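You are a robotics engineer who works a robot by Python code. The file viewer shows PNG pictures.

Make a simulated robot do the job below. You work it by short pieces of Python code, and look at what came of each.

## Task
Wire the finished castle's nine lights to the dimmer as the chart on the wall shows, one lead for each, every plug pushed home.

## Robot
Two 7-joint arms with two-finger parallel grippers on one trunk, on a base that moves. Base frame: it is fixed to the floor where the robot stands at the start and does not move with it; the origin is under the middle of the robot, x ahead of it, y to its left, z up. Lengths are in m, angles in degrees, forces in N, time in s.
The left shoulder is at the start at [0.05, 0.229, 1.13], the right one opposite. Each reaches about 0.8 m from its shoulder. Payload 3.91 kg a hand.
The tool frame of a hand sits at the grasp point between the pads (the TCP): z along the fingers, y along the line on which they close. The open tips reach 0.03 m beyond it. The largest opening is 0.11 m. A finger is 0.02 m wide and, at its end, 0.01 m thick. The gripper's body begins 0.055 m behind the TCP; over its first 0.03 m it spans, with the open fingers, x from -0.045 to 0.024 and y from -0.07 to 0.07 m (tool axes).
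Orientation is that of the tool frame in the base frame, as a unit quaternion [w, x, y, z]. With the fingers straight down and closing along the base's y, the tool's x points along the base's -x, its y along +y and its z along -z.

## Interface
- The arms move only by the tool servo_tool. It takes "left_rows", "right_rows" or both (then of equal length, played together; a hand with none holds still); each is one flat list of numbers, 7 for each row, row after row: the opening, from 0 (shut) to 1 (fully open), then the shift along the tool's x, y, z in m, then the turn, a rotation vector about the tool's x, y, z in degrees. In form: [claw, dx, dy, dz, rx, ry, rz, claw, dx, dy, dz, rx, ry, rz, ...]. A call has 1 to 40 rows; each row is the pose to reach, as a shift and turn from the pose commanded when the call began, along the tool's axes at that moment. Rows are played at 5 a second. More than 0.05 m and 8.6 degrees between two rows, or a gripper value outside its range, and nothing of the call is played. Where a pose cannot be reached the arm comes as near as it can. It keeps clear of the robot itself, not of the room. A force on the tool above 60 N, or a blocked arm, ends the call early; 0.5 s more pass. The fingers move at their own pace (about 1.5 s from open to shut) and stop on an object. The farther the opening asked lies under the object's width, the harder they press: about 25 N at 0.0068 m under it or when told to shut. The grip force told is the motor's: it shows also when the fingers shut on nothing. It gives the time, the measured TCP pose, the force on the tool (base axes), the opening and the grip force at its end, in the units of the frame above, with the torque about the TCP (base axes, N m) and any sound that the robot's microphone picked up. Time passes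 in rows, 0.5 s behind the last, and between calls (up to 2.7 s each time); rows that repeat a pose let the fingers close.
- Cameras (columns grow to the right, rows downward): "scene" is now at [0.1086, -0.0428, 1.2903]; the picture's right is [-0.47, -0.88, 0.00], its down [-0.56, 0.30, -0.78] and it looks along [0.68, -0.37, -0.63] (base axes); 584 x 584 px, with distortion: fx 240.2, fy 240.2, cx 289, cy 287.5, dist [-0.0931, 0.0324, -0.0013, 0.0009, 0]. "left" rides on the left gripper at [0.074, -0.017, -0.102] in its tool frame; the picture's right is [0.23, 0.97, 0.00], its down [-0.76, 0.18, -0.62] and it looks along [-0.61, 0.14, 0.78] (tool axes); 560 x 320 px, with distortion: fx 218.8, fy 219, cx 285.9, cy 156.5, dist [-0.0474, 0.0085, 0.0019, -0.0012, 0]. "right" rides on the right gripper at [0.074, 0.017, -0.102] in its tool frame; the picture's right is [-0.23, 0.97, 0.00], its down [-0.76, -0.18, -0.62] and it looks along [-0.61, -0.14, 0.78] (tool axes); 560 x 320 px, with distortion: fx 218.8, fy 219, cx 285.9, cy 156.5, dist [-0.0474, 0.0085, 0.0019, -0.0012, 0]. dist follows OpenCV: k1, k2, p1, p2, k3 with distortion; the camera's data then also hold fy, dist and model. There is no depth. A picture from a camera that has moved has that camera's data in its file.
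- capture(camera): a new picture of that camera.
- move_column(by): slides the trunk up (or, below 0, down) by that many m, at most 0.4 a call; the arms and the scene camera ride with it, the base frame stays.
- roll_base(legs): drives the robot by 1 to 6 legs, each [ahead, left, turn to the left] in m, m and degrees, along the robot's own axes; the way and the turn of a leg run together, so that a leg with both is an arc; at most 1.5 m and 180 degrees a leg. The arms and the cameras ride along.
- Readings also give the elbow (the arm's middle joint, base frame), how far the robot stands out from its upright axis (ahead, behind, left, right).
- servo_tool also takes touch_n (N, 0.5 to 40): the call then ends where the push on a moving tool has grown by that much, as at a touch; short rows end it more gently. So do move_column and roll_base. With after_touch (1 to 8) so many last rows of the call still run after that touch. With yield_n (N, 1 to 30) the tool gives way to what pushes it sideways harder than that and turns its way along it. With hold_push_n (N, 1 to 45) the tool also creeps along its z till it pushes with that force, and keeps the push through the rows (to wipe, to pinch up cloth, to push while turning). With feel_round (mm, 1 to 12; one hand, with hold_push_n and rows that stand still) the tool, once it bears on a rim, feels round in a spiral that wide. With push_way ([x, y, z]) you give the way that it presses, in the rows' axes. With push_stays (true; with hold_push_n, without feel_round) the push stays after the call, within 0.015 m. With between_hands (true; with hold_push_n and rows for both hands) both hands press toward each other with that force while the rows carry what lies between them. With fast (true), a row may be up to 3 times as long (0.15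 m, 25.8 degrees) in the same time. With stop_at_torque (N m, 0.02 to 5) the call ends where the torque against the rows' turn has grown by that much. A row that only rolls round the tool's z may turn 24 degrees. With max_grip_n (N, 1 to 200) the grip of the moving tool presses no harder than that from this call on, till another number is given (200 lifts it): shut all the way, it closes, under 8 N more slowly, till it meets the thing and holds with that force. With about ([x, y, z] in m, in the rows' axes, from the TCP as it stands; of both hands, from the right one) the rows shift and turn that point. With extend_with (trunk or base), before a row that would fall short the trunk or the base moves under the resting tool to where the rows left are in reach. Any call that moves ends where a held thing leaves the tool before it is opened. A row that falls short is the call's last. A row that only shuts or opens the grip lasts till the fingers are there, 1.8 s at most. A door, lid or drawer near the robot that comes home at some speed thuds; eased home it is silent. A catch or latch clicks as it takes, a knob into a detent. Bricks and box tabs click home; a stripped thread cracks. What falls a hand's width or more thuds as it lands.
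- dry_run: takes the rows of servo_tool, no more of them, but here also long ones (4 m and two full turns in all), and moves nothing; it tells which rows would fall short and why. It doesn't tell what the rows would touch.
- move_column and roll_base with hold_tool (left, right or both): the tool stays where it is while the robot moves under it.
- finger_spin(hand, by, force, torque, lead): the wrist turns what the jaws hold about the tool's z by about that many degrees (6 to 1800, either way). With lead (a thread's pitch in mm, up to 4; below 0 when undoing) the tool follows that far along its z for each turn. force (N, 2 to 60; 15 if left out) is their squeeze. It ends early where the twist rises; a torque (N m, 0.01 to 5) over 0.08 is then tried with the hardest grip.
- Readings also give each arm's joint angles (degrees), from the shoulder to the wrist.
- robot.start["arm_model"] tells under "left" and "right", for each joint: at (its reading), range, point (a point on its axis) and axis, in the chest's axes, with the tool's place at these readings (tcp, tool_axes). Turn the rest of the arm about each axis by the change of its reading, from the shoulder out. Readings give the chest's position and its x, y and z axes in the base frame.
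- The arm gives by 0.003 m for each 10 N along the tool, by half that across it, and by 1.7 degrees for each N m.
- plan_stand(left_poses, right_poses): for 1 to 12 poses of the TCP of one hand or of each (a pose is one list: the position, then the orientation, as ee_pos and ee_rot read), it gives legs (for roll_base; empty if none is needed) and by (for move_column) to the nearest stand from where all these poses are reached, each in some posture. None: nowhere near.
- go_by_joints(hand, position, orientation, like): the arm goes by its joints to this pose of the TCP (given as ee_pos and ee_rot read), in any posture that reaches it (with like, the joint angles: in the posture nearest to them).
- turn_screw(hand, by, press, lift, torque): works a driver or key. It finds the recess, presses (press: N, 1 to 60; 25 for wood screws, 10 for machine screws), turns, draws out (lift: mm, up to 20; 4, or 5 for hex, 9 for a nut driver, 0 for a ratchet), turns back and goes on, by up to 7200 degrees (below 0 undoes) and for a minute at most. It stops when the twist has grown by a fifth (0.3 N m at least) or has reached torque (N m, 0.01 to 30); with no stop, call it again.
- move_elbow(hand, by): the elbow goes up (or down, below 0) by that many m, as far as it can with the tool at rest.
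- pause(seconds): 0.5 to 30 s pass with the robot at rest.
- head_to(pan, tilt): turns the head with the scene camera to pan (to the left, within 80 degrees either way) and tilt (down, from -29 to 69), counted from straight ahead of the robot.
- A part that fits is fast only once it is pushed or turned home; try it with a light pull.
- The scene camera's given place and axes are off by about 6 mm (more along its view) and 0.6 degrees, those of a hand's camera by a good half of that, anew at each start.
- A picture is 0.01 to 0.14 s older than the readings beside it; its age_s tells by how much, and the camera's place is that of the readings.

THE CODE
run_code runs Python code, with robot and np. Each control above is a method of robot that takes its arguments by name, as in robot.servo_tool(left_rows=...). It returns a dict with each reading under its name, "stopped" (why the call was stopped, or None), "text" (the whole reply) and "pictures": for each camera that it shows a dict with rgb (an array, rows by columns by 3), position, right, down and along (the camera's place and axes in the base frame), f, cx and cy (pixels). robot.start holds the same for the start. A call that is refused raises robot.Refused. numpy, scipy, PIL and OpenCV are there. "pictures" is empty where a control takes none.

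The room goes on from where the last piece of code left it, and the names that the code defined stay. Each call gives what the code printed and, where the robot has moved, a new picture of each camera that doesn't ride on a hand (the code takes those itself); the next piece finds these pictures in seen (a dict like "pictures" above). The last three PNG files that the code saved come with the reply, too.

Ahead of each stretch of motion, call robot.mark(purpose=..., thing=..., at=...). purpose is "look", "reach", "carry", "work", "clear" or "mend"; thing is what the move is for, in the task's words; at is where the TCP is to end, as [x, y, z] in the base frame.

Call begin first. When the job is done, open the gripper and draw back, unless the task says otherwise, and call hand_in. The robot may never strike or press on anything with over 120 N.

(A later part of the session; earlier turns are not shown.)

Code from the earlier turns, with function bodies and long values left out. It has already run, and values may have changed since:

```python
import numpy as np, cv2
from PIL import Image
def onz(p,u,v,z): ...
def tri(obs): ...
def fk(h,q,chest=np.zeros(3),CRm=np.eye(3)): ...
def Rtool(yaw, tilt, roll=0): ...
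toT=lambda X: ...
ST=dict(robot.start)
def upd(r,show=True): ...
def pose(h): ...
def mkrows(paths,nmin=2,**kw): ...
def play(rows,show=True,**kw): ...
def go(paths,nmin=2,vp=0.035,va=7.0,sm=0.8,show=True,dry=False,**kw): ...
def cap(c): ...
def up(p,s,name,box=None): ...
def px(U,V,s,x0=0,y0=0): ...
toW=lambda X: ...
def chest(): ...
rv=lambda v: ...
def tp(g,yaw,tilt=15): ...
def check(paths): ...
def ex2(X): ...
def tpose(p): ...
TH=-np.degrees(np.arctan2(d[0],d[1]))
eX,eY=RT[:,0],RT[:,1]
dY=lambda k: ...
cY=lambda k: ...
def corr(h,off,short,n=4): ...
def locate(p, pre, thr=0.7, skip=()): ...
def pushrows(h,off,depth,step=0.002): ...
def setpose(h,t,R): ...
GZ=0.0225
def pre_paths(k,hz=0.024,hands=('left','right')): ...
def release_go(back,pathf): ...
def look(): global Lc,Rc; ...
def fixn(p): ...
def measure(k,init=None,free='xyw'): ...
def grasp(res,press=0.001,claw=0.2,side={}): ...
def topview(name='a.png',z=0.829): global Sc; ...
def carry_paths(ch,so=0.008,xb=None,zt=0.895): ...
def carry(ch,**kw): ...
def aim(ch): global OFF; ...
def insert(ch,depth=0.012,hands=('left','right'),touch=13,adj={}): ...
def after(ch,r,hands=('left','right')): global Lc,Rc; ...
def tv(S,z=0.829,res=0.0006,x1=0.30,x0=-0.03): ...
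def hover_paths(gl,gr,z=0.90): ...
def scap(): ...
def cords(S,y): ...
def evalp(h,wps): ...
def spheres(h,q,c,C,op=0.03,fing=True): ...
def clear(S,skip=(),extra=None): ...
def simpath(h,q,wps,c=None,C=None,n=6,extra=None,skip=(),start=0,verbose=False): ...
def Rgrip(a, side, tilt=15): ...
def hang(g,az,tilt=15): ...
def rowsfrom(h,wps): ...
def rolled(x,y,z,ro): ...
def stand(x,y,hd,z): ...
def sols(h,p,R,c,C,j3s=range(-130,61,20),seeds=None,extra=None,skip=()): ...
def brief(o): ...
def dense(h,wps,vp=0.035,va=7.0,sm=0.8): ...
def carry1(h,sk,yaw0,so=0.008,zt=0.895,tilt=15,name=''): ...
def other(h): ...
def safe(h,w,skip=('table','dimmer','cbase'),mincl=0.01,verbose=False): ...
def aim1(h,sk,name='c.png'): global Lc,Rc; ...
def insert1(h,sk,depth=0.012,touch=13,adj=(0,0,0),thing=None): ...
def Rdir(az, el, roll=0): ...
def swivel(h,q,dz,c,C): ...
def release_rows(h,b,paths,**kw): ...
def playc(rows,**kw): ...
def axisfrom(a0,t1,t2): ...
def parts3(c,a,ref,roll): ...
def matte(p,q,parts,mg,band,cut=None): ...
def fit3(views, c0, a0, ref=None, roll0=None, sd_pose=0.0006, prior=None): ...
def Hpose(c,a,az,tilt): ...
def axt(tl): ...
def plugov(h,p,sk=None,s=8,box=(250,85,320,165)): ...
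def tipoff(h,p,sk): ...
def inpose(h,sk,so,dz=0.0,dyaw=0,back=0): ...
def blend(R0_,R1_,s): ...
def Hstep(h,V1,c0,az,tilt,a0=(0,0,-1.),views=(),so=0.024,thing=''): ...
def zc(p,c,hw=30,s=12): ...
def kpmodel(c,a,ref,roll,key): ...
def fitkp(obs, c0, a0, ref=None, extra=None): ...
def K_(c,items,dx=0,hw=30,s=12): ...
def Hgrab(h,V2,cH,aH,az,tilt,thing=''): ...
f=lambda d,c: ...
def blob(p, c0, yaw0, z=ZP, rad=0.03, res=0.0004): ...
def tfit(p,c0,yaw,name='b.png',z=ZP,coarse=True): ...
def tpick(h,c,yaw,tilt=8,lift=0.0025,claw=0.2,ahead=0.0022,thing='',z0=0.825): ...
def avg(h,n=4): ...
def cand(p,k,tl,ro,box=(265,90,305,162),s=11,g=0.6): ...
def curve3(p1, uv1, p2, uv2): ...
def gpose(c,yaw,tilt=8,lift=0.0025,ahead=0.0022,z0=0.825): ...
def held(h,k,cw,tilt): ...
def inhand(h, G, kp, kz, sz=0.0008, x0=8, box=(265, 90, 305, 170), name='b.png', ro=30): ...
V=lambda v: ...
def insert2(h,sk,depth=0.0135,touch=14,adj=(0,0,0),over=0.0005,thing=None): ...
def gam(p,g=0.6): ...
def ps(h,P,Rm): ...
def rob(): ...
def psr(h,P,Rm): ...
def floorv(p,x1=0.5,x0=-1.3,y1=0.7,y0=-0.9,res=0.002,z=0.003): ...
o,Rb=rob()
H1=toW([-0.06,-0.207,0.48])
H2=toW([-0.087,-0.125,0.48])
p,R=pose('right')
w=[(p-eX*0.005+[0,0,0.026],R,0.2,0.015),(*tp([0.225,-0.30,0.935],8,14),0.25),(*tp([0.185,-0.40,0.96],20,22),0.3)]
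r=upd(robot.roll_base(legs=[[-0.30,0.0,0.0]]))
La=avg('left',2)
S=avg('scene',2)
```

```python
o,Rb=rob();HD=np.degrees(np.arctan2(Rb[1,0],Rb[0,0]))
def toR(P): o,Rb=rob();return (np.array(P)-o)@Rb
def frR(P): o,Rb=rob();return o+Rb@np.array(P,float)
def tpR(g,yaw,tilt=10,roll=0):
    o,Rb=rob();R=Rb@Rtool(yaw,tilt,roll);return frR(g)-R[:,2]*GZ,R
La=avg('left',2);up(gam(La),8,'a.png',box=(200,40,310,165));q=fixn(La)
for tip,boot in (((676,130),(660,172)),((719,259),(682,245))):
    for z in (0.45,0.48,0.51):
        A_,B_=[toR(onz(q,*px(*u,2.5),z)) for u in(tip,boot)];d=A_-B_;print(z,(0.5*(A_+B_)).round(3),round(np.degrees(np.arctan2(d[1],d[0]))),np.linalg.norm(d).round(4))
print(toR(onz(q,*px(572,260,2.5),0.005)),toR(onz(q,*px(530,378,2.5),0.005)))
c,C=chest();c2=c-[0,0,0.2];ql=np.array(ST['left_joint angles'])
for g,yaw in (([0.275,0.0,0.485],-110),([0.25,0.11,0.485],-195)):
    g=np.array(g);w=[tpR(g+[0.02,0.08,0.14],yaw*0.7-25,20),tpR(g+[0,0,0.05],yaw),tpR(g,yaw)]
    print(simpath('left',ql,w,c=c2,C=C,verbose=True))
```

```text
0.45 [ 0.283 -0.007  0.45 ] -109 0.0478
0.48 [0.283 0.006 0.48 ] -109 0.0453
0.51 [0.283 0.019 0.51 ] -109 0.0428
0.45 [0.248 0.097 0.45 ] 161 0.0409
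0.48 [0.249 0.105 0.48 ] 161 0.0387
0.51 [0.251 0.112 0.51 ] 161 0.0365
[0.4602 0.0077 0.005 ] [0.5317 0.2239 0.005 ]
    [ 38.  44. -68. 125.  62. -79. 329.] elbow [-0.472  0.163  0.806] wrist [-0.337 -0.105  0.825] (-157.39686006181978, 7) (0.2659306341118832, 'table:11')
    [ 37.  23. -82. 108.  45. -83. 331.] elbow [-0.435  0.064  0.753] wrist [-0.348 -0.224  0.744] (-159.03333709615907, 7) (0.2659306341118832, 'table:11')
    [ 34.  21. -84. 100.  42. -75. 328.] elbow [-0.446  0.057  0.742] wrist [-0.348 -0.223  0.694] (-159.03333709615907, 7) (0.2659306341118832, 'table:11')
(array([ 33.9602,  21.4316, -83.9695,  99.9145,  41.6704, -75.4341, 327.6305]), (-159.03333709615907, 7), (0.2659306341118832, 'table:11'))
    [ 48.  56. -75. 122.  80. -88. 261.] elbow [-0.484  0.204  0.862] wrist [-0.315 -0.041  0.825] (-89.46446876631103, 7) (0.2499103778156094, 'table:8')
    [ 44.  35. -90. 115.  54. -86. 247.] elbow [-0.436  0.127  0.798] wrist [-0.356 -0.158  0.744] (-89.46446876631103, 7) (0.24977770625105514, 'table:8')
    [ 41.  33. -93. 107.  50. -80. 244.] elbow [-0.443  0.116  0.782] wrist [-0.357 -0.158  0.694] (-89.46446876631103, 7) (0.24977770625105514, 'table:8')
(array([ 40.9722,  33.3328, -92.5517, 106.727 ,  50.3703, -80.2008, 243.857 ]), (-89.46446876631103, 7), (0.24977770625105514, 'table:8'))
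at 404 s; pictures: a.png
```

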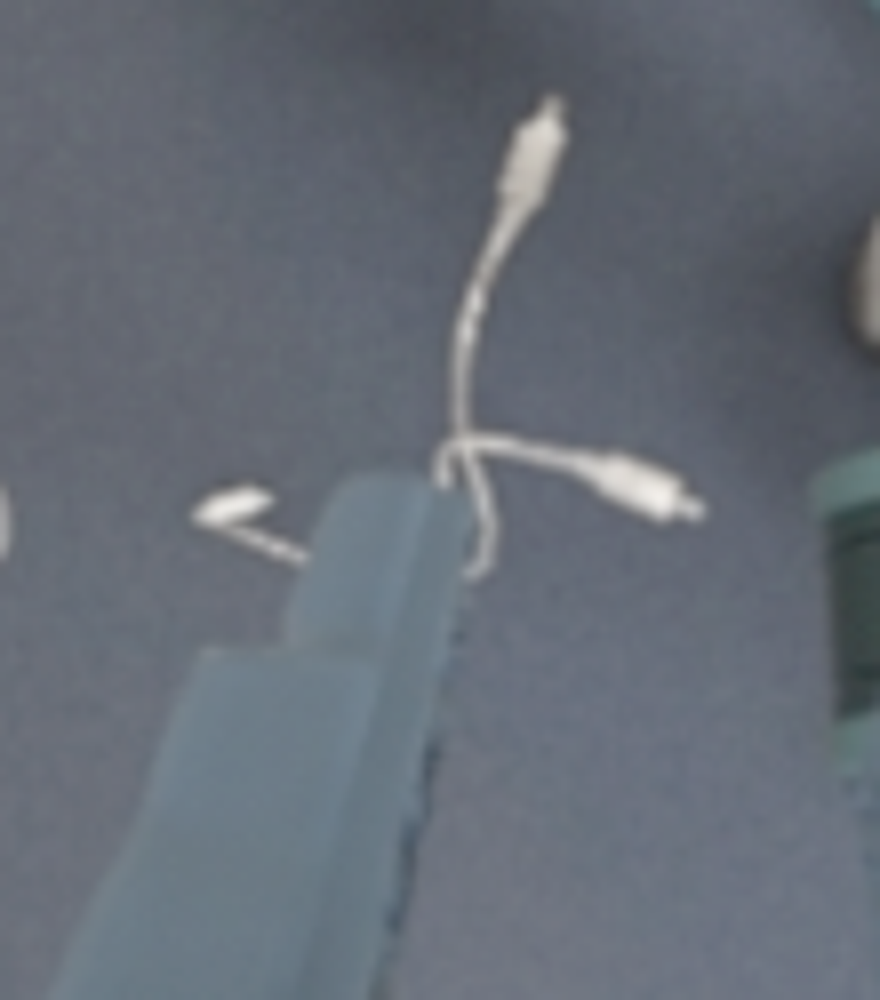

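```python
qr=np.array(ST['right_joint angles']);g=np.array([0.25,0.105,0.485])
for dz in (0.15,0.2,0.25):
    c2=c-[0,0,dz]
    w=[tpR([0.40,-0.10,0.70],65,12),tpR(g+[0.05,-0.03,0.13],130,10),tpR(g+[0,0,0.05],161),tpR(g,161)]
    q_=qr
    for x in w:
        q_,mm,cl=simpath('right',q_,[x],c=c2,C=C);t_,R_,pts,_=fk('right',q_,c2,C);print(dz,q_.round(),'elbow',toR(pts[3]).round(3),mm,cl)
for z in (0.54,0.515,0.5,0.485):
    print(z,psr('right',[0.253,0.104,z],Rtool(161,10)),psr('right',[0.253,0.104,z],Rtool(161,25)))
```

```text
0.15 [ 53.  40. -72. 114.  62. -83.   4.] elbow [ 0.255 -0.413  0.892] (28.07996795267111, 6) (0.03904210833928563, 'wall:2')
0.15 [ 54.   8. -92.  95.  60. -79. -42.] elbow [ 0.3   -0.252  0.853] (30.76892101559079, 2) (0.09581993178571775, 'wall:2')
0.15 [  49.   -3. -103.   80.   60.  -72.  -71.] elbow [ 0.281 -0.195  0.832] (20.159073145560427, 2) (0.23747665522027972, 'table:2')
0.15 [  45.   -5. -105.   69.   59.  -66.  -76.] elbow [ 0.263 -0.182  0.815] (17.692909025978174, 2) (0.26077609326465007, 'table:2')
0.2 [ 58.  40. -68. 117.  67. -89.   6.] elbow [ 0.266 -0.413  0.859] (26.277466153359057, 6) (0.039381424800966916, 'wall:2')
0.2 [ 58.   8. -88. 100.  64. -85. -39.] elbow [ 0.312 -0.254  0.821] (26.85561333983462, 6) (0.09604172797091944, 'wall:2')
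0.2 [  53.   -1. -100.   88.   63.  -78.  -67.] elbow [ 0.296 -0.202  0.799] (21.63180950296448, 2) (0.22387934028895118, 'table:2')
0.2 [  49.   -3. -103.   80.   60.  -72.  -71.] elbow [ 0.281 -0.195  0.781] (20.18659238738562, 2) (0.2443591476613064, 'table:2')
0.25 [ 63.  39. -64. 119.  73. -94.   8.] elbow [ 0.278 -0.411  0.829] (20.616161568265753, 6) (0.03981523332101962, 'wall:2')
0.25 [ 62.   8. -84. 105.  69. -90. -36.] elbow [ 0.324 -0.252  0.791] (21.30284822777986, 6) (0.09970724502534152, 'wall:2')
0.25 [ 57.  -1. -96.  95.  66. -83. -64.] elbow [ 0.31  -0.206  0.767] (22.279676681491804, 2) (0.2122372336063293, 'table:2')
0.25 [  53.   -1. -100.   88.   63.  -78.  -67.] elbow [ 0.296 -0.203  0.749] (21.64533696641601, 2) (0.23045388632279412, 'table:2')
0.54 ([], -0.2) ([], -0.3)
0.515 ([], -0.2) ([], -0.3)
0.5 ([[0.0, 0.0, 15.0]], -0.2) ([], -0.3)
0.485 ([[0.0, 0.0, 15.0]], -0.2) ([], -0.3)
at 409 s; pictures: scene
```

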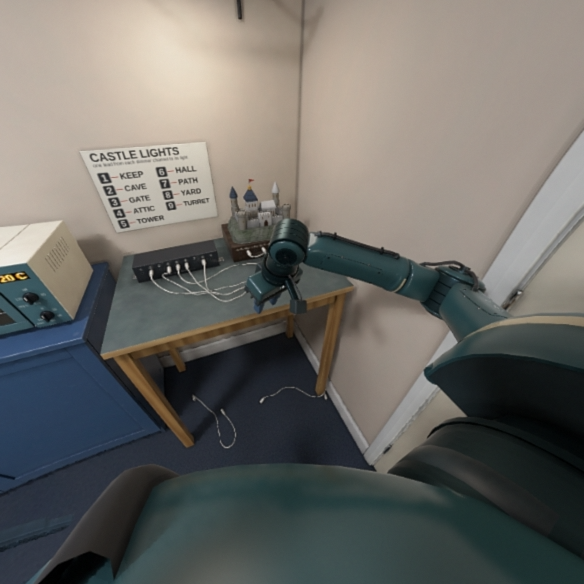

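```python
robot.mark(purpose='mend',thing='fallen lead hanging from the base',at=list(tpR(g,161,22)[0]))
r=upd(robot.move_column(by=-0.25));print(ST['chest position'],ST['stands out'],r.get('heard'))
La=cap('left');up(gam(La),2.5,'c.png')
o,Rb=rob();HT=np.degrees(np.arctan2(Rb[1,0],Rb[0,0]))-TH
wr=[(*tpR([0.42,-0.10,0.68],70,20),0.25),(*tpR(g+[0.07,-0.04,0.12],135,22),0.22),(*tpR(g+[0.012,-0.004,0.075],161,22),0.22,0.02)]
wl=[(frR([0.42,0.33,0.63]),Rdir(HT-105,32,0),0.3)]
print(simpath('left',ST['left_joint angles'],wl));print(simpath('right',ST['right_joint angles'],wr))
rows=go({'right':wr,'left':wl},va=7.5,dry=True)
```

```text
t 412.9 stopped: None
  left [0.1036, 0.0624, 0.6489] F [-0.5, -0.6, 0.5] op 0.0335 0.0 q [ 39.  88. -70. 130. 106. -48. 104.] elb [-0.0818, 0.3682, 0.9199]
  right [0.316, -0.3728, 0.7297] F [0.5, 0.6, -0.3] op 0.0326 0.2 q [ 58.  48. -57. 114.  59. -88.  41.] elb [0.0671, -0.6221, 0.8315]
[-0.1689, -0.1666, 0.9389] [0.512, 0.295, 0.601, 0.519] None
(array([ 47.9173,  61.0366, -65.4083,  68.1512, 133.3759, -87.9415,  68.5483]), (22.354898453105392, 4), (0.21812392743133588, 'table:9'))
(array([ 55.8952,   2.7155, -88.1915,  91.0139,  77.0838, -84.3692, -74.3649]), (25.71549196144128, 2), (0.03740113288468534, 'wall:2'))
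DRY 22 every row is in reach
at 414 s; pictures: scene, c.png
```

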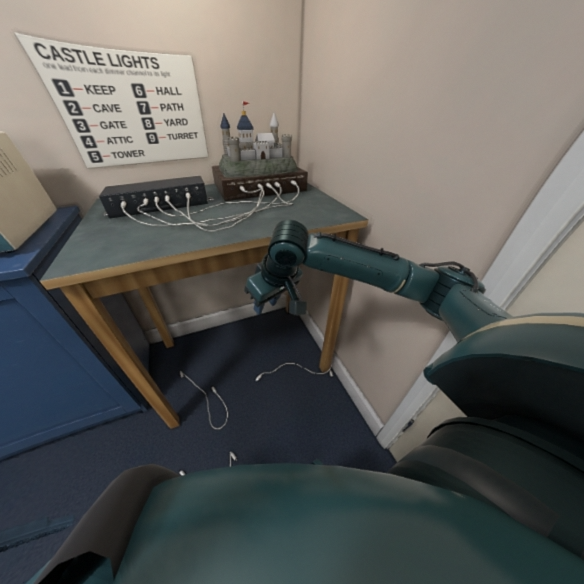

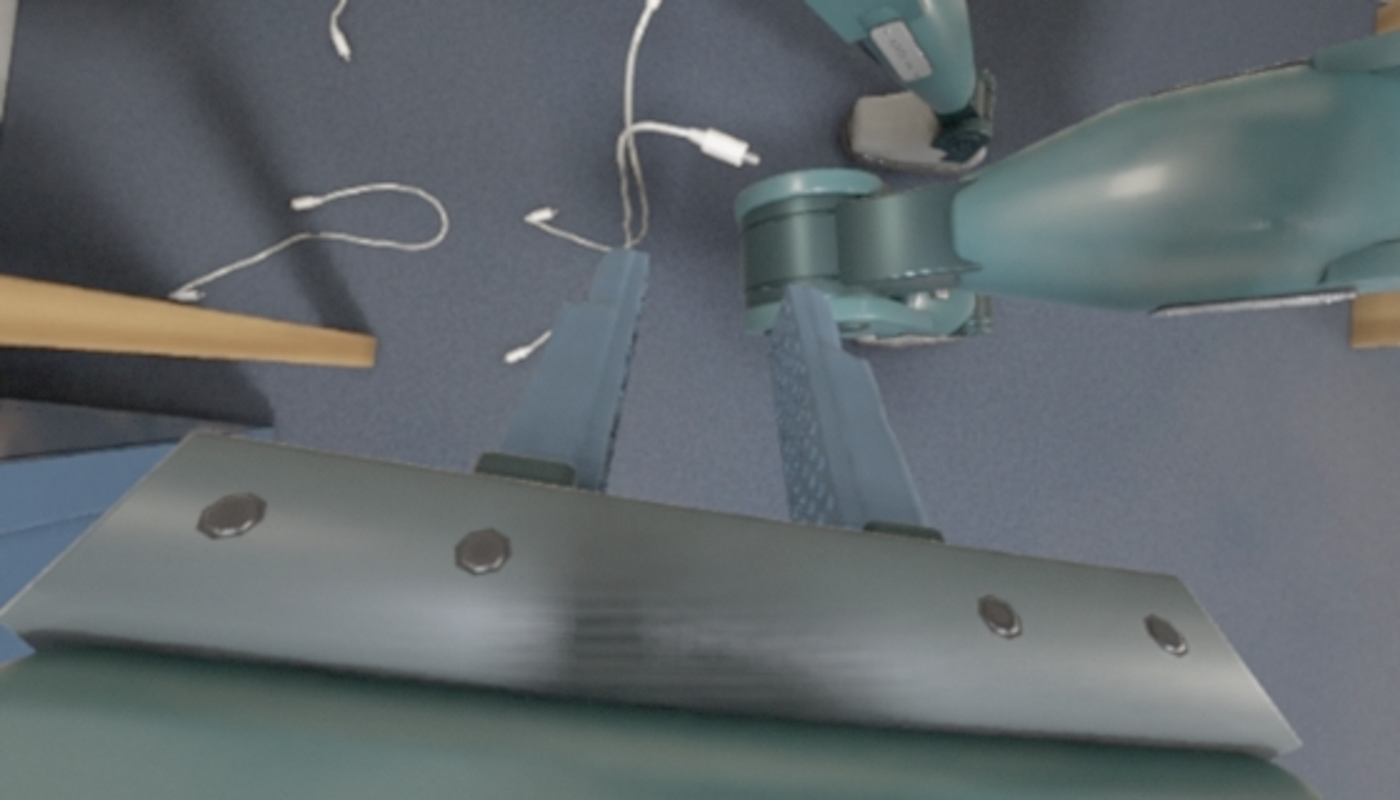

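```python
q2=fixn(La)
A_,e1=tri([(q,*px(706,512,8,200,40)),(q2,*px(759,161,2.5))]);B_,e2=tri([(q,*px(580,462,8,200,40)),(q2,*px(688,133,2.5))]);print(toR(A_),e1,toR(B_),e2,np.linalg.norm(A_-B_))
g=toR(0.5*(A_+B_));d=toR(A_)-toR(B_);yH=np.degrees(np.arctan2(d[1],d[0]));print(g,yH)
assert abs(g[2]-0.47)<0.05
wr=[(*tpR([0.42,-0.10,0.67],70,20),0.25),(*tpR(g+[0.07,-0.04,0.12],135,22),0.22),(*tpR(g+[0.012,-0.004,0.07],yH,22),0.22,0.02)]
robot.mark(purpose='reach',thing='upper plug of a fallen lead on the base',at=list(tpR(g,yH,22)[0]))
go({'right':wr,'left':wl},va=7.5)
Rc=cap('right');Lc=cap('left');up(gam(Rc,0.8),2.5,'a.png');up(gam(Lc,0.8),2.5,'b.png')
```

```text
[0.2273 0.1047 0.4498] [0.0, 0.0] [0.2688 0.0893 0.4476] [0.0004, 0.0004] 0.04438352136837859
[0.2481 0.097  0.4487] 159.56901358883005
t 419.5 stopped: None
  extra {"left joints allow a turn about the tool's z of": [250.0, -110.0], "right joints allow a turn about the tool's z of": [250.0, -90.0]}
  left [0.2574, 0.1554, 0.6306] F [0.5, 0.4, -0.1] op 0.0335 0.0 q [ 49.  62. -67.  69. 135. -88.  68.] elb [0.0184, 0.3244, 0.8341]
  right [0.1007, -0.0814, 0.5379] F [0.3, 0.5, -0.5] op 0.0243 0.1 q [ 52.   4. -90.  88.  74. -80. -76.] elb [0.1218, -0.4051, 0.7452]
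at 420 s; pictures: scene, a.png, b.png
```

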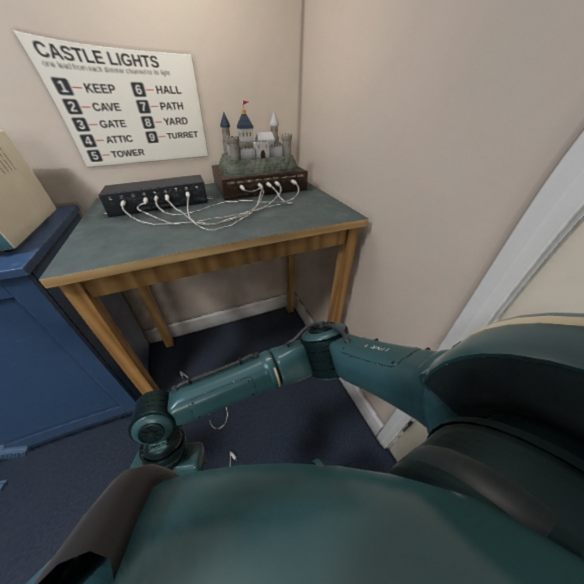

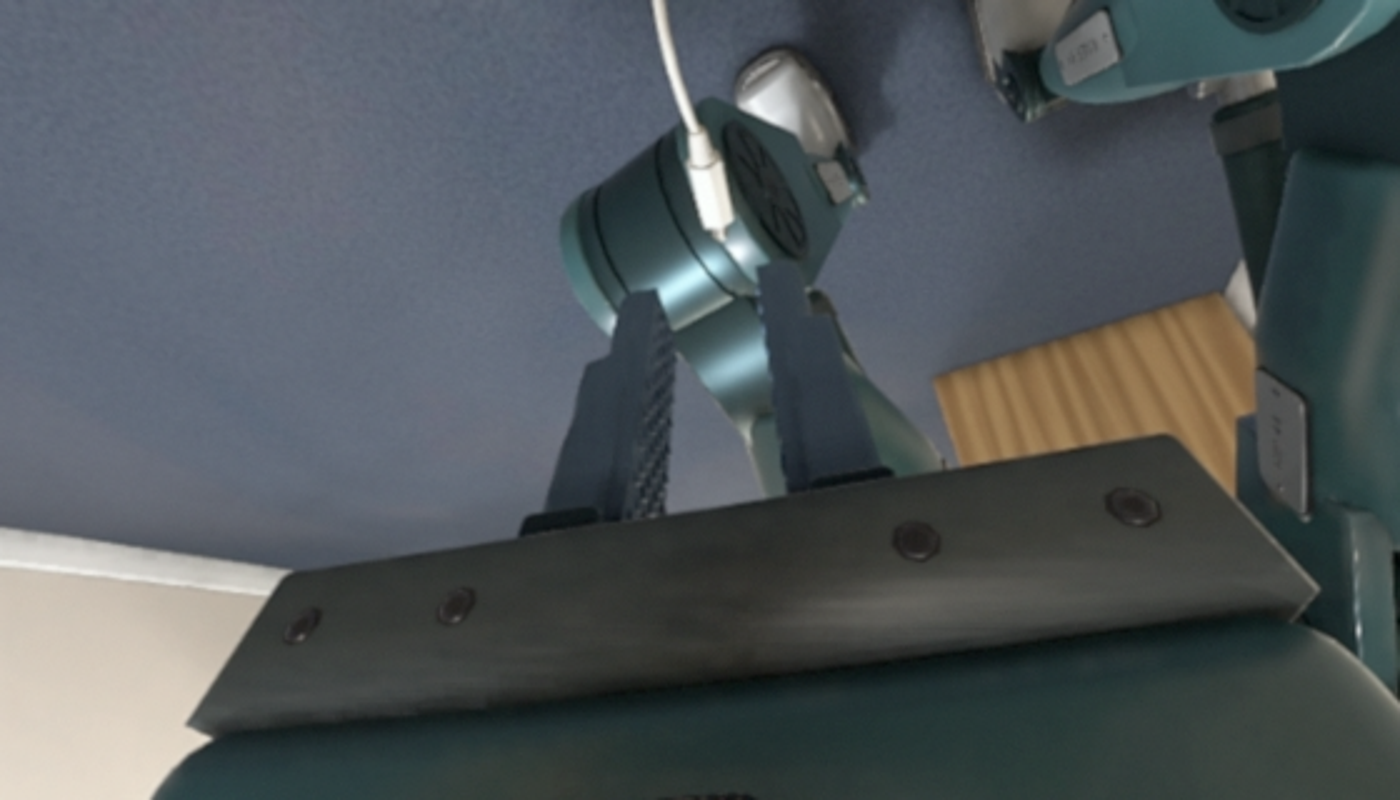

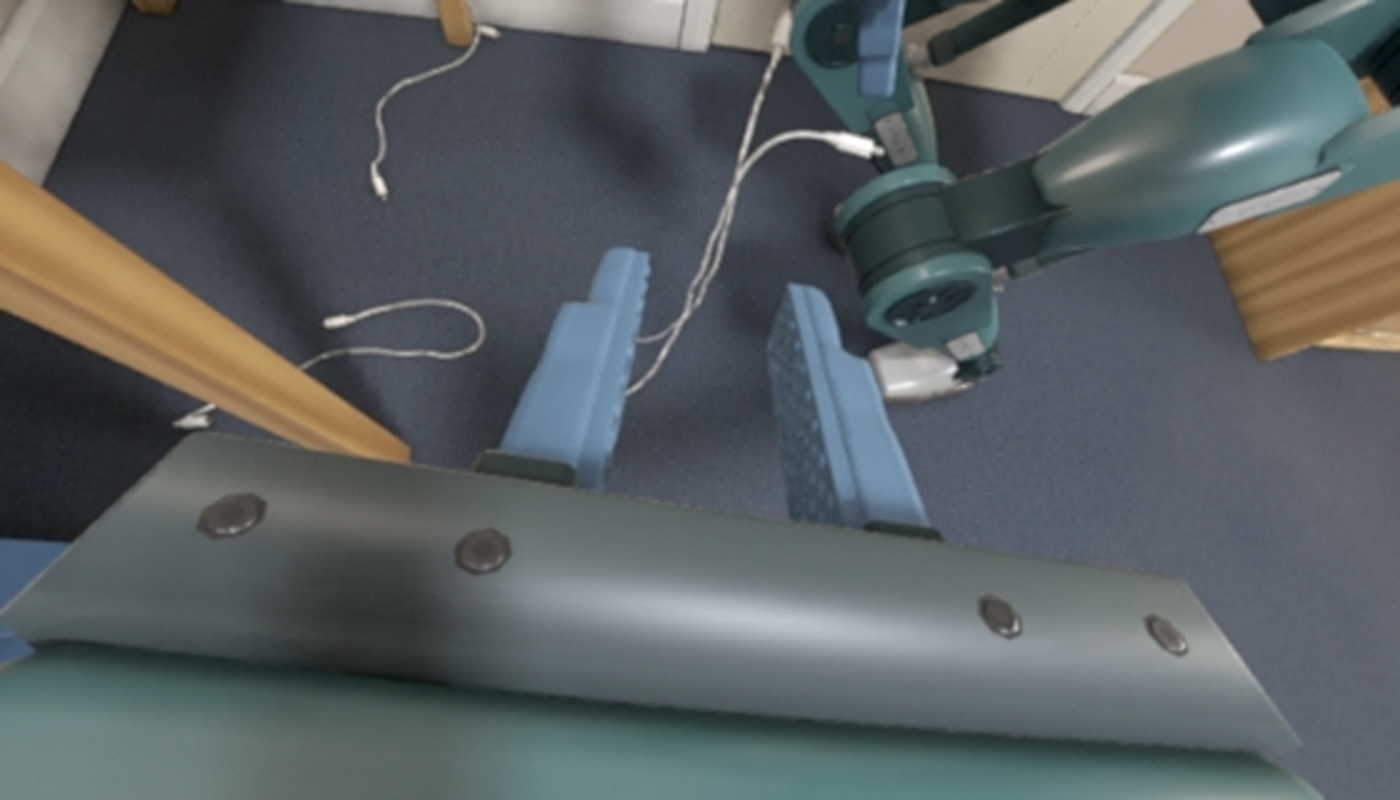

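```python
aH=Rb@[np.cos(np.radians(yH)),np.sin(np.radians(yH)),0]
cH,aH,ro,offs=fit3([(Rc,fixn(Rc),1),(Lc,fixn(Lc),1)],frR(g),aH)
cR=cH+offs[0];print(toR(cR),aH@Rb)
def apose(c,a,tilt,kz=0.0215,ahead=0.0022):
    # grasp from above of a lying plug: centre c, axis a (base frame)
    R=Rgrip(a,[0,0,-1],tilt);k=np.array([-ahead,0,kz]);return c-R@k,R,k
p1,R1_,k=apose(cR,aH*[1,1,0],20,kz=0.0228)
print('lowest tip',(p1+R1_@[0.01,0,0.0252])[2],'plug underside',cR[2]-0.0053)
rows=go({'right':[(p1+[0,0,0.02],R1_,0.2,0.016),(p1+[0,0,0.004],R1_,0.2,0.009),(p1,R1_,0.2,0.004)]},sm=0.3,dry=True)
```

```text
fit [-0.3945 -0.1652  0.4528] axis [-0.957  0.275  0.09 ] roll 24 cost 4.52 offs [[-0.4, -0.4, 1.0], [0.4, 0.4, -1.0]]
[0.247  0.097  0.4539] [-0.9257  0.3674  0.0895]
lowest tip 0.4474547053416605 plug underside 0.4485826133801198
DRY 8 right hand would fall short: row 7, 8 (row 7: the arm would meet the robot's body; short by 0.004 m and 0.0 degrees; no clear posture reaches the last pose from here; it does with the base -0.071 m ahead and 0.071 to the left; with extend_with the robot looks for a place from which the rows are in reach)
at 423 s; pictures: scene, c.png
```

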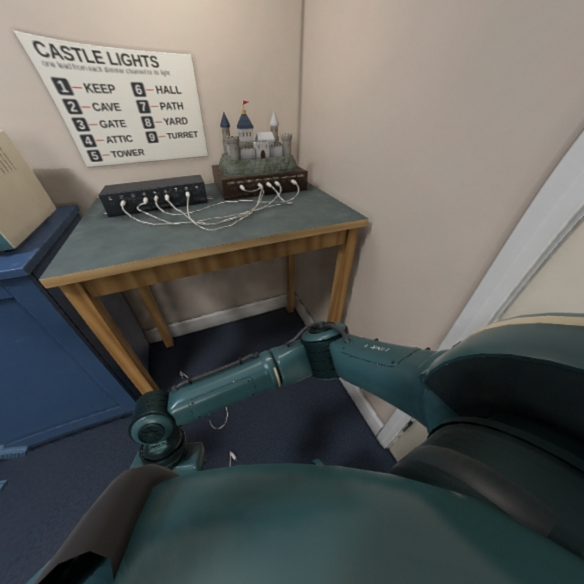

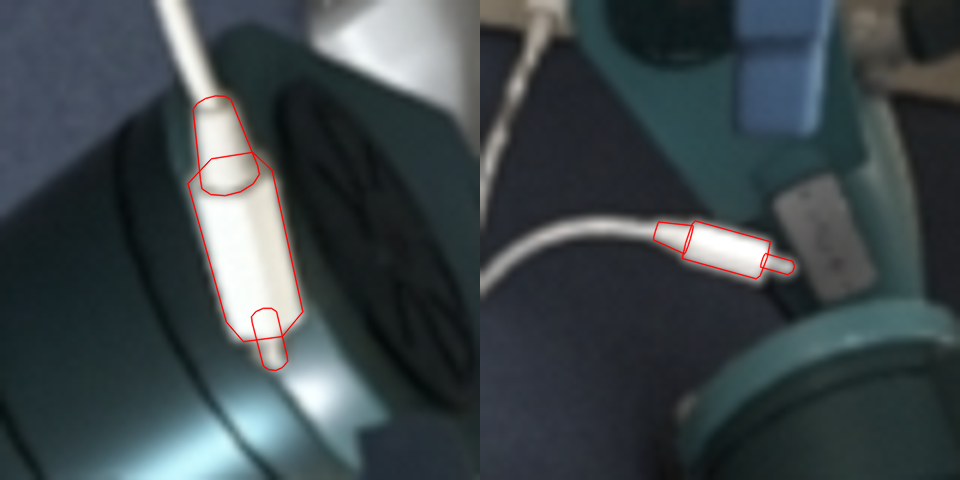

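```python
import re
def dry(h,wps):
    rows=rowsfrom(h,wps);return robot.dry_run(**{h+'_rows':[float(x) for x in rows.ravel()]})['text']
def deepest(h,p,R,claw=0.17,n=12,step=0.001):
    # rows from above down to p: first row that falls short
    wps=[(p+[0,0,0.03],R,claw)]+[(p+[0,0,step*(n-1-i)],R,claw) for i in range(n)]
    t=dry(h,wps)
    if 'every row is in reach' in t: return 0
    m=re.search(r'row (\d+)',t);return (n+2-int(m.group(1)))*step*1000,t[t.find('(row')+5:][:50]
for tilt in (0,8,16,24):
    for roll in (-10,0,10):
        side=rv(aH*np.radians(roll))@np.array([0,0,-1.]);R=Rgrip(aH,side,tilt);k=np.array([-0.0022,0,0.020]);p_=cR-R@k
        print(tilt,roll,deepest('right',p_,R))
```

```text
0 -10 (13.000000000000002, "1: the arm would meet the robot's body; short by 0")
0 0 (13.000000000000002, "1: the arm would meet the robot's body; short by 0")
0 10 (13.000000000000002, "1: the arm would meet the robot's body; short by 0")
8 -10 (13.000000000000002, "1: the arm would meet the robot's body; short by 0")
8 0 (12.0, "2: the arm would meet the robot's body; short by 0")
8 10 (9.000000000000002, "5: the arm would meet the robot's body; short by 0")
16 -10 (10.0, "4: the arm would meet the robot's body; short by 0")
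16 0 (6.0, "8: the arm would meet the robot's body; short by 0")
16 10 (10.0, "4: the arm would meet the robot's body; short by 0")
24 -10 (10.0, "4: the arm would meet the robot's body; short by 0")
24 0 (7.0, "7: the arm would meet the robot's body; short by 0")
24 10 (10.0, "4: the arm would meet the robot's body; short by 0")
at 429 s; pictures: scene
```

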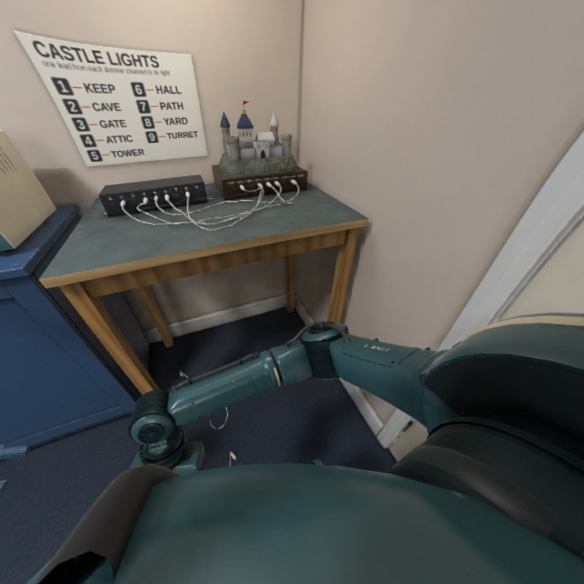

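```python
aL=aH*[1,1,0];aL/=np.linalg.norm(aL)
for tilt in (12,14,16,18,20):
    R=Rgrip(aL,[0,0,-1],tilt);k=np.array([-0.001,0,0.022]);p_=cR-R@k
    d_=deepest('right',p_,R,n=20,step=0.0005);print(tilt,d_[0] if d_ else 0,'rear corner at target',(p_+R@[0.01,0,0.0252])[2].round(4))
Rc=cap('right');Lc=cap('left');cH,aH,ro,offs=fit3([(Rc,fixn(Rc),1),(Lc,fixn(Lc),1)],cH,aH);print(toR(cH+offs[0]),aH@Rb)
```

```text
12 10.0 rear corner at target 0.4485
14 10.0 rear corner at target 0.4481
16 2.0 rear corner at target 0.4478
18 2.5 rear corner at target 0.4474
20 2.5 rear corner at target 0.4471
fit [-0.3946 -0.1652  0.4528] axis [-0.958  0.274  0.082] roll 23 cost 4.43 offs [[-0.5, -0.3, 0.9], [0.5, 0.3, -0.9]]
[0.2469 0.097  0.4537] [-0.9265  0.3672  0.0823]
at 433 s; pictures: scene, c.png
```

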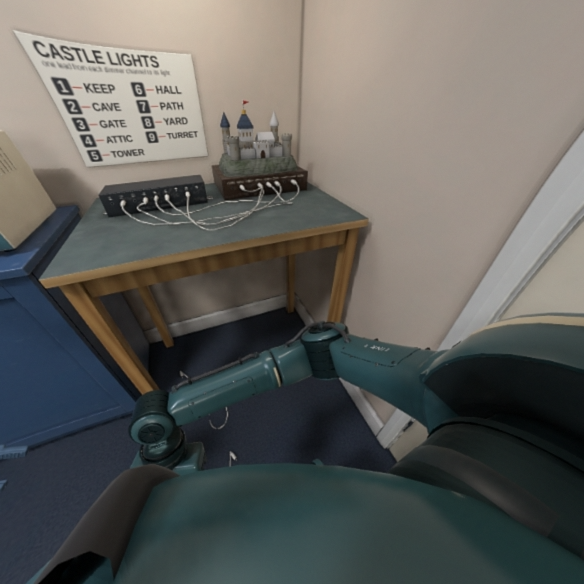

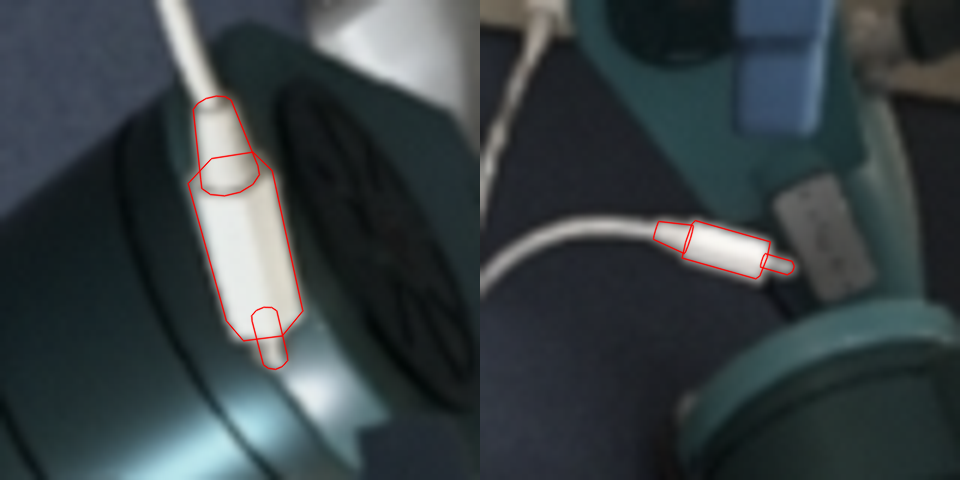

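```python
cR=cH+offs[0];aL=aH*[1,1,0];aL/=np.linalg.norm(aL)
R1_=Rgrip(aL,[0,0,-1],17);k=np.array([-0.0008,0,0.022]);p1=cR-R1_@k;dz=0.4502-(p1+R1_@[0.01,0,0.0252])[2];k[2]+=dz/np.cos(np.radians(17));p1=cR-R1_@k;print(k)
setpose('right',*tpose(Rc))
rows=mkrows({'right':[(p1+[0,0,0.02],R1_,0.19,0.016),(p1+[0,0,0.004],R1_,0.19,0.009),(p1,R1_,0.19,0.004)]},sm=0.3)['right'];last=rows[-1].copy();last[0]=0
robot.mark(purpose='reach',thing='upper plug of a fallen lead on the base',at=list(p1))
play({'right':np.vstack([rows,rows[-1],last])})
G=held('right',k,cR,12);Lc=cap('left')
Image.fromarray(np.hstack([zc(Lc,(340,58),36,10)])).save('b.png')
```

```text
[-0.0008  0.      0.0248]
t 435.7 stopped: None
  extra {'left_mean force': [-0.1, -0.03, 0.26], 'right_mean force': [0.51, -0.01, -0.23], "right joints allow a turn about the tool's z of": [0.0, 0.0]}
  left [0.2571, 0.1553, 0.6304] F [0.2, -0.2, 0.0] op 0.0335 0.0 q [ 49.  62. -67.  69. 135. -87.  68.] elb [0.0184, 0.3244, 0.8341]
  right [0.0855, -0.0778, 0.4803] F [0.1, -0.2, -0.5] op 0.0105 24.7 q [ 48.   2. -96.  84.  65. -75. -74.] elb [0.1071, -0.3905, 0.7242]
in hand planned [-0.0008  0.      0.0248] kin [ 0.0007 -0.0005  0.0275]
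at 437 s; pictures: scene, c.png, a.png, b.png
```

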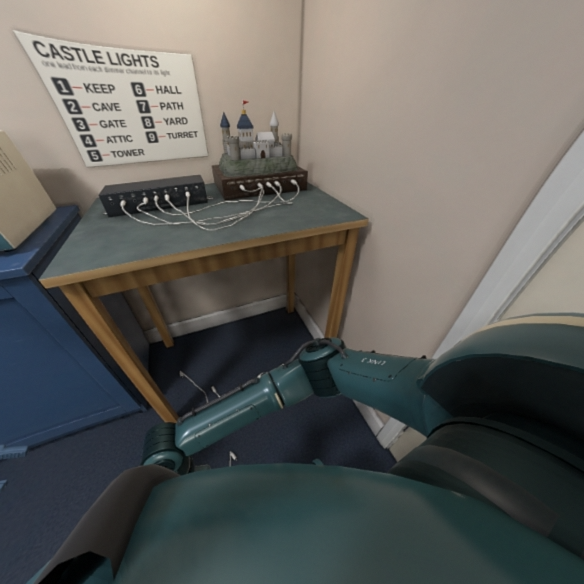

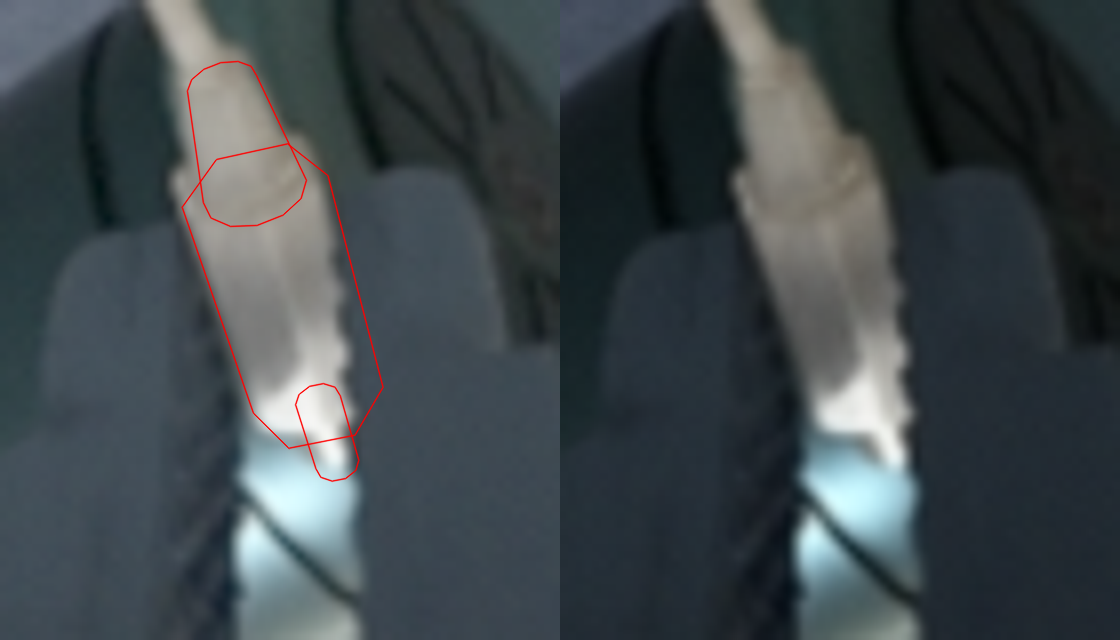

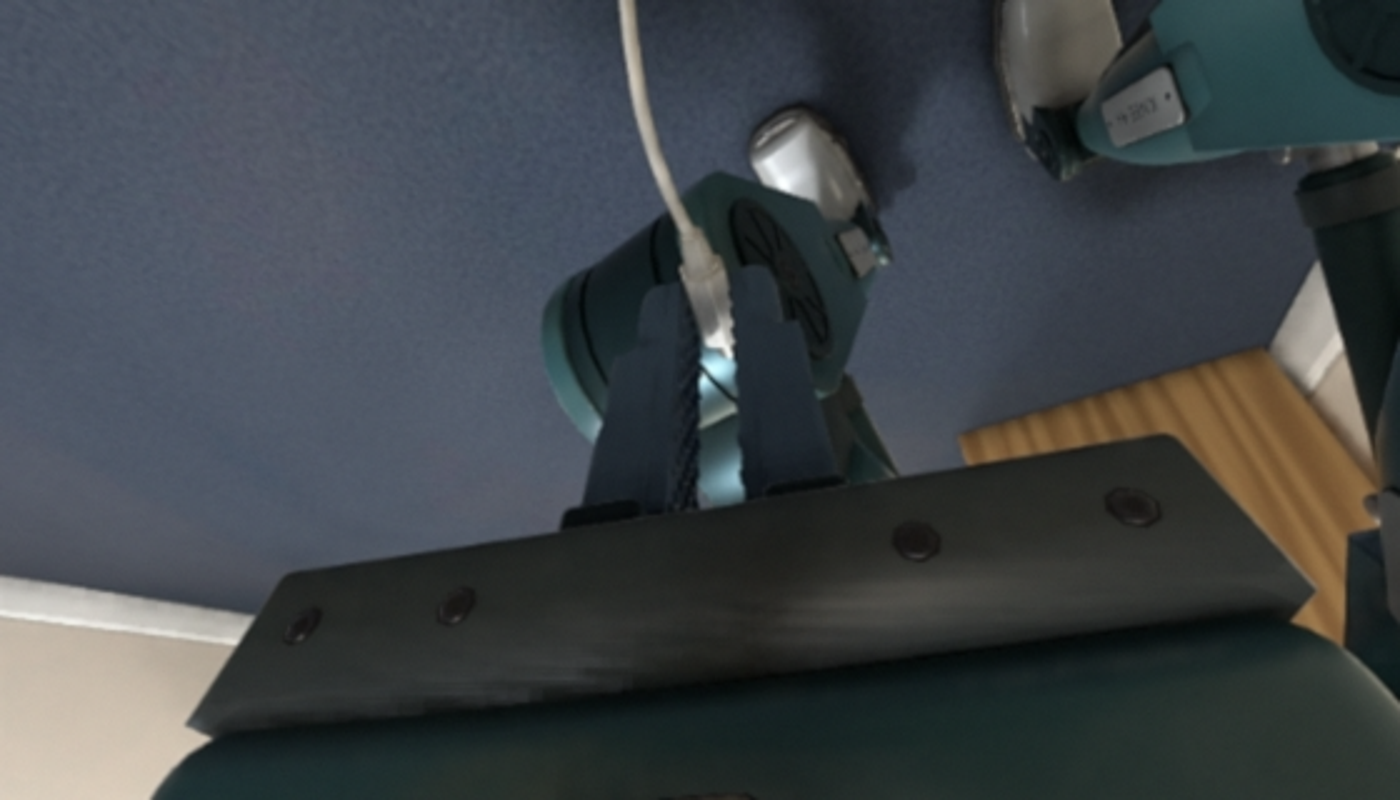

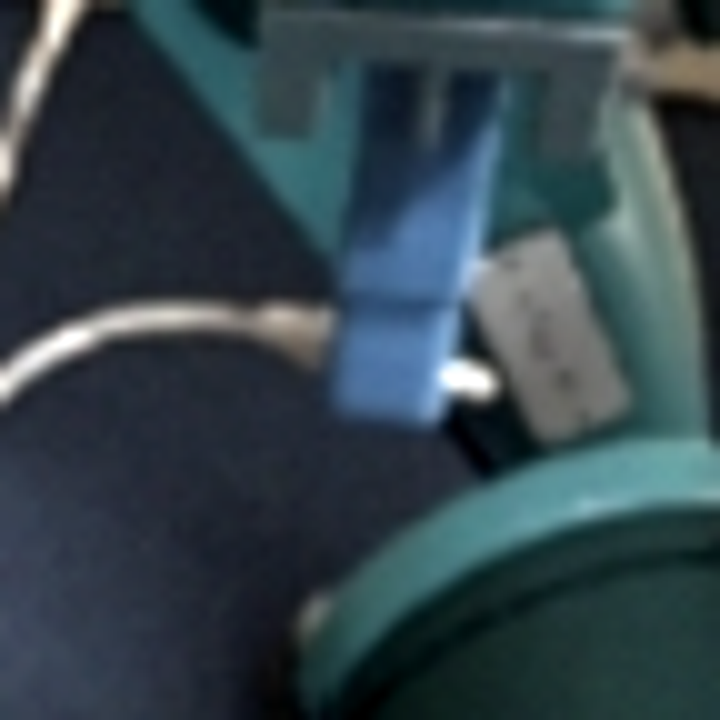

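```python
p,R=pose('right')
w=[(p+[0,0,0.03],R,0,0.012),(*tpR([0.29,0.085,0.545],150,18),0,0.02),(*tpR([0.385,0.07,0.60],120,18),0,0.025)]
print(simpath('right',ST['right_joint angles'],w,extra=other('left')))
robot.mark(purpose='carry',thing='fallen lead, lifted off the base',at=list(w[-1][0]))
r=go({'right':w},va=6);print(r.get('heard'))
Lc=cap('left');Rc=cap('right');up(gam(Lc,0.8),2.5,'a.png');up(gam(Rc,0.8),2.5,'b.png')
```

```text
(array([ 59.4356,  11.2178, -77.3264,  90.2771,  72.8528, -82.8552, -45.9779]), (25.086247705809317, 2), (-0.14573811094870254, 'other arm'))
t 440.8 stopped: None
  extra {"right joints allow a turn about the tool's z of": [240.0, -120.0]}
  left [0.2571, 0.1552, 0.6304] F [-0.1, -0.7, 0.1] op 0.0335 0.0 q [ 49.  62. -68.  69. 135. -87.  68.] elb [0.0211, 0.3233, 0.8378]
  right [0.2206, -0.1092, 0.6213] F [0.5, 0.3, -0.5] op 0.0105 25.1 q [ 60.  11. -78.  90.  73. -83. -46.] elb [0.1486, -0.4407, 0.7862]
None
at 442 s; pictures: scene, a.png, b.png
```

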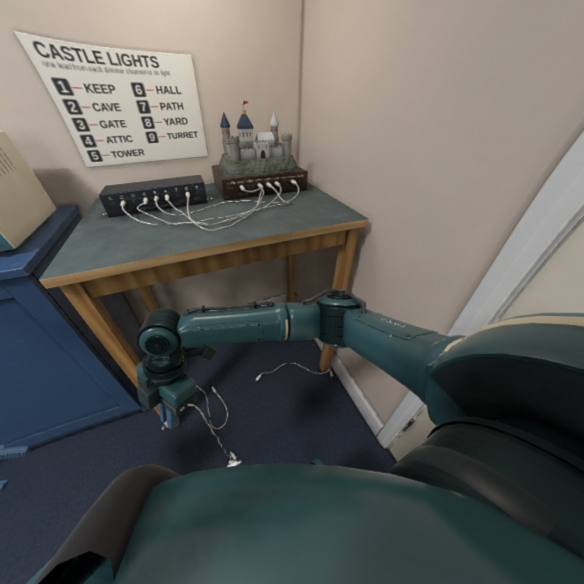

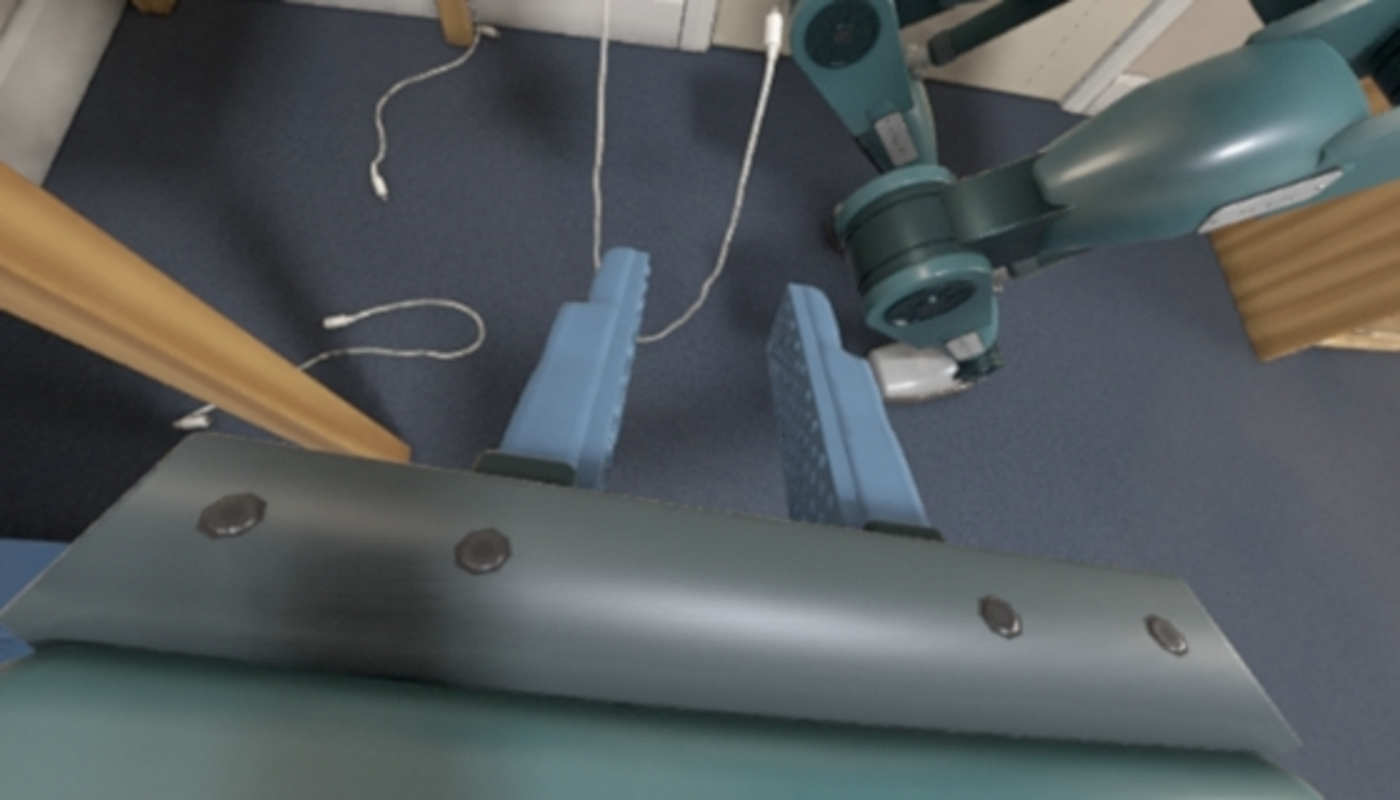

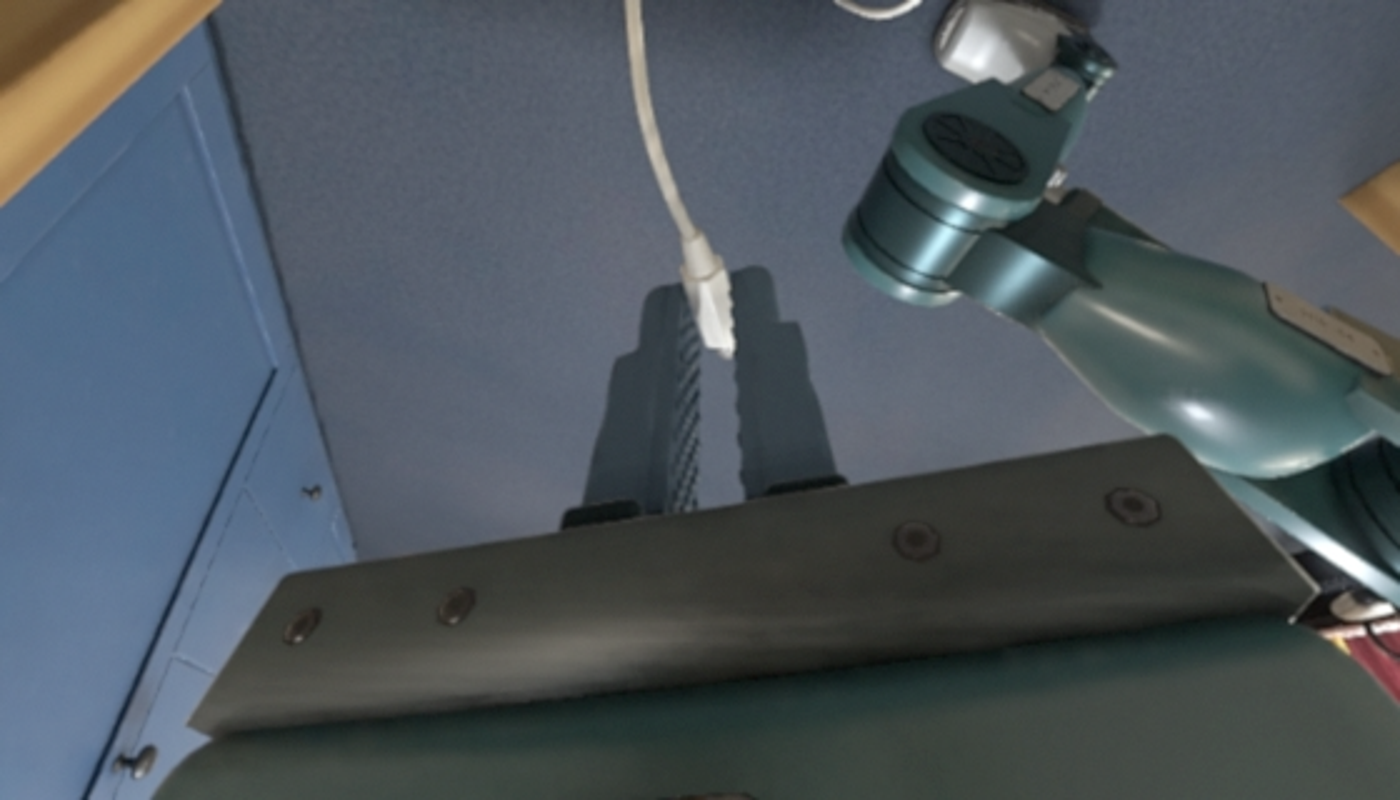

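```python
print('H1',toR(onz(fixn(Lc),*px(773,32,2.5),0.452)))
c,C=chest();cz=c[2];o,Rb=rob();HT=np.degrees(np.arctan2(Rb[1,0],Rb[0,0]))-TH
wr=[(*tpR([0.425,0.055,0.76],85,20),0,0.03),(*tpR([0.445,0.035,0.96],55,36),0,0.03),(*tpR([0.455,0.02,cz+0.215],35,55),0,0.03)]
qr,mm,cl=simpath('right',ST['right_joint angles'],wr,verbose=True)
for az in (-60,-75,-90):
    ph,Rh=Hpose(frR([0.42,0.0,cz-0.385]),[0,0,-1],HT+az,22)
    wl=[(ph-Rh[:,2]*0.11,Rh),(ph,Rh)]
    ql,mm,cl=simpath('left',ST['left_joint angles'],wl);print(az,ql.round(),mm,cl)
    w2=[tpR([0.47,0.06,cz-0.30],45,45),tpR([0.56,0.12,cz-0.27],0,22)]
    res=simpath('left',ql,w2);print('   ',res[0].round(),res[1])
res=simpath('right',qr,[tpR([0.5,-0.15,cz],20,35),tpR([0.56,-0.28,cz-0.27],0,14)]);print(res[0].round(),res[1])
```

```text
H1 [ 0.2903 -0.0106  0.452 ]
    [ 71.  14. -64. 100.  77. -93.  -6.] elbow [-0.261 -0.537  0.847] wrist [-0.213 -0.263  0.96 ] (21.83780019214589, 6) (0.14247117917521843, 'table:9')
    [ 87.  15. -48. 104.  78. -99.  27.] elbow [-0.248 -0.545  0.936] wrist [-0.253 -0.317  1.132] (15.907570382954404, 6) (0.14247117917521843, 'table:9')
    [ 109.   11.  -42.   92.   69. -102.   40.] elbow [-0.267 -0.529  1.048] wrist [-0.312 -0.335  1.274] (13.296058049784406, 6) (0.14247117917521843, 'table:9')
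-60 [ 42.  42. -90. 103. 142.   9.  87.] (21.88485810222656, 5) (0.21529682967464656, 'table:9')
    [ 128.  -16. -175.   93.  179.  -12.   17.] (-56.779721921885624, 5)
-75 [ 40.  40. -81.  95. 129. -15.  94.] (24.03300701512643, 5) (0.20012286168964005, 'legL:9')
    [ 124.    0. -160.   93.  115.  -22.   68.] (-33.19280072336603, 2)
-90 [ 40.  36. -75.  84. 130. -38.  87.] (26.35457155366845, 5) (0.16837290779133635, 'legL:9')
    [ 108.   23. -129.   93.   82.  -50.   75.] (16.62280833738211, 3)
[ 58.  45. -55.  89.  60. -89.  35.] (8.335232274004483, 6)
at 442 s; pictures: none, as the robot has not moved
```

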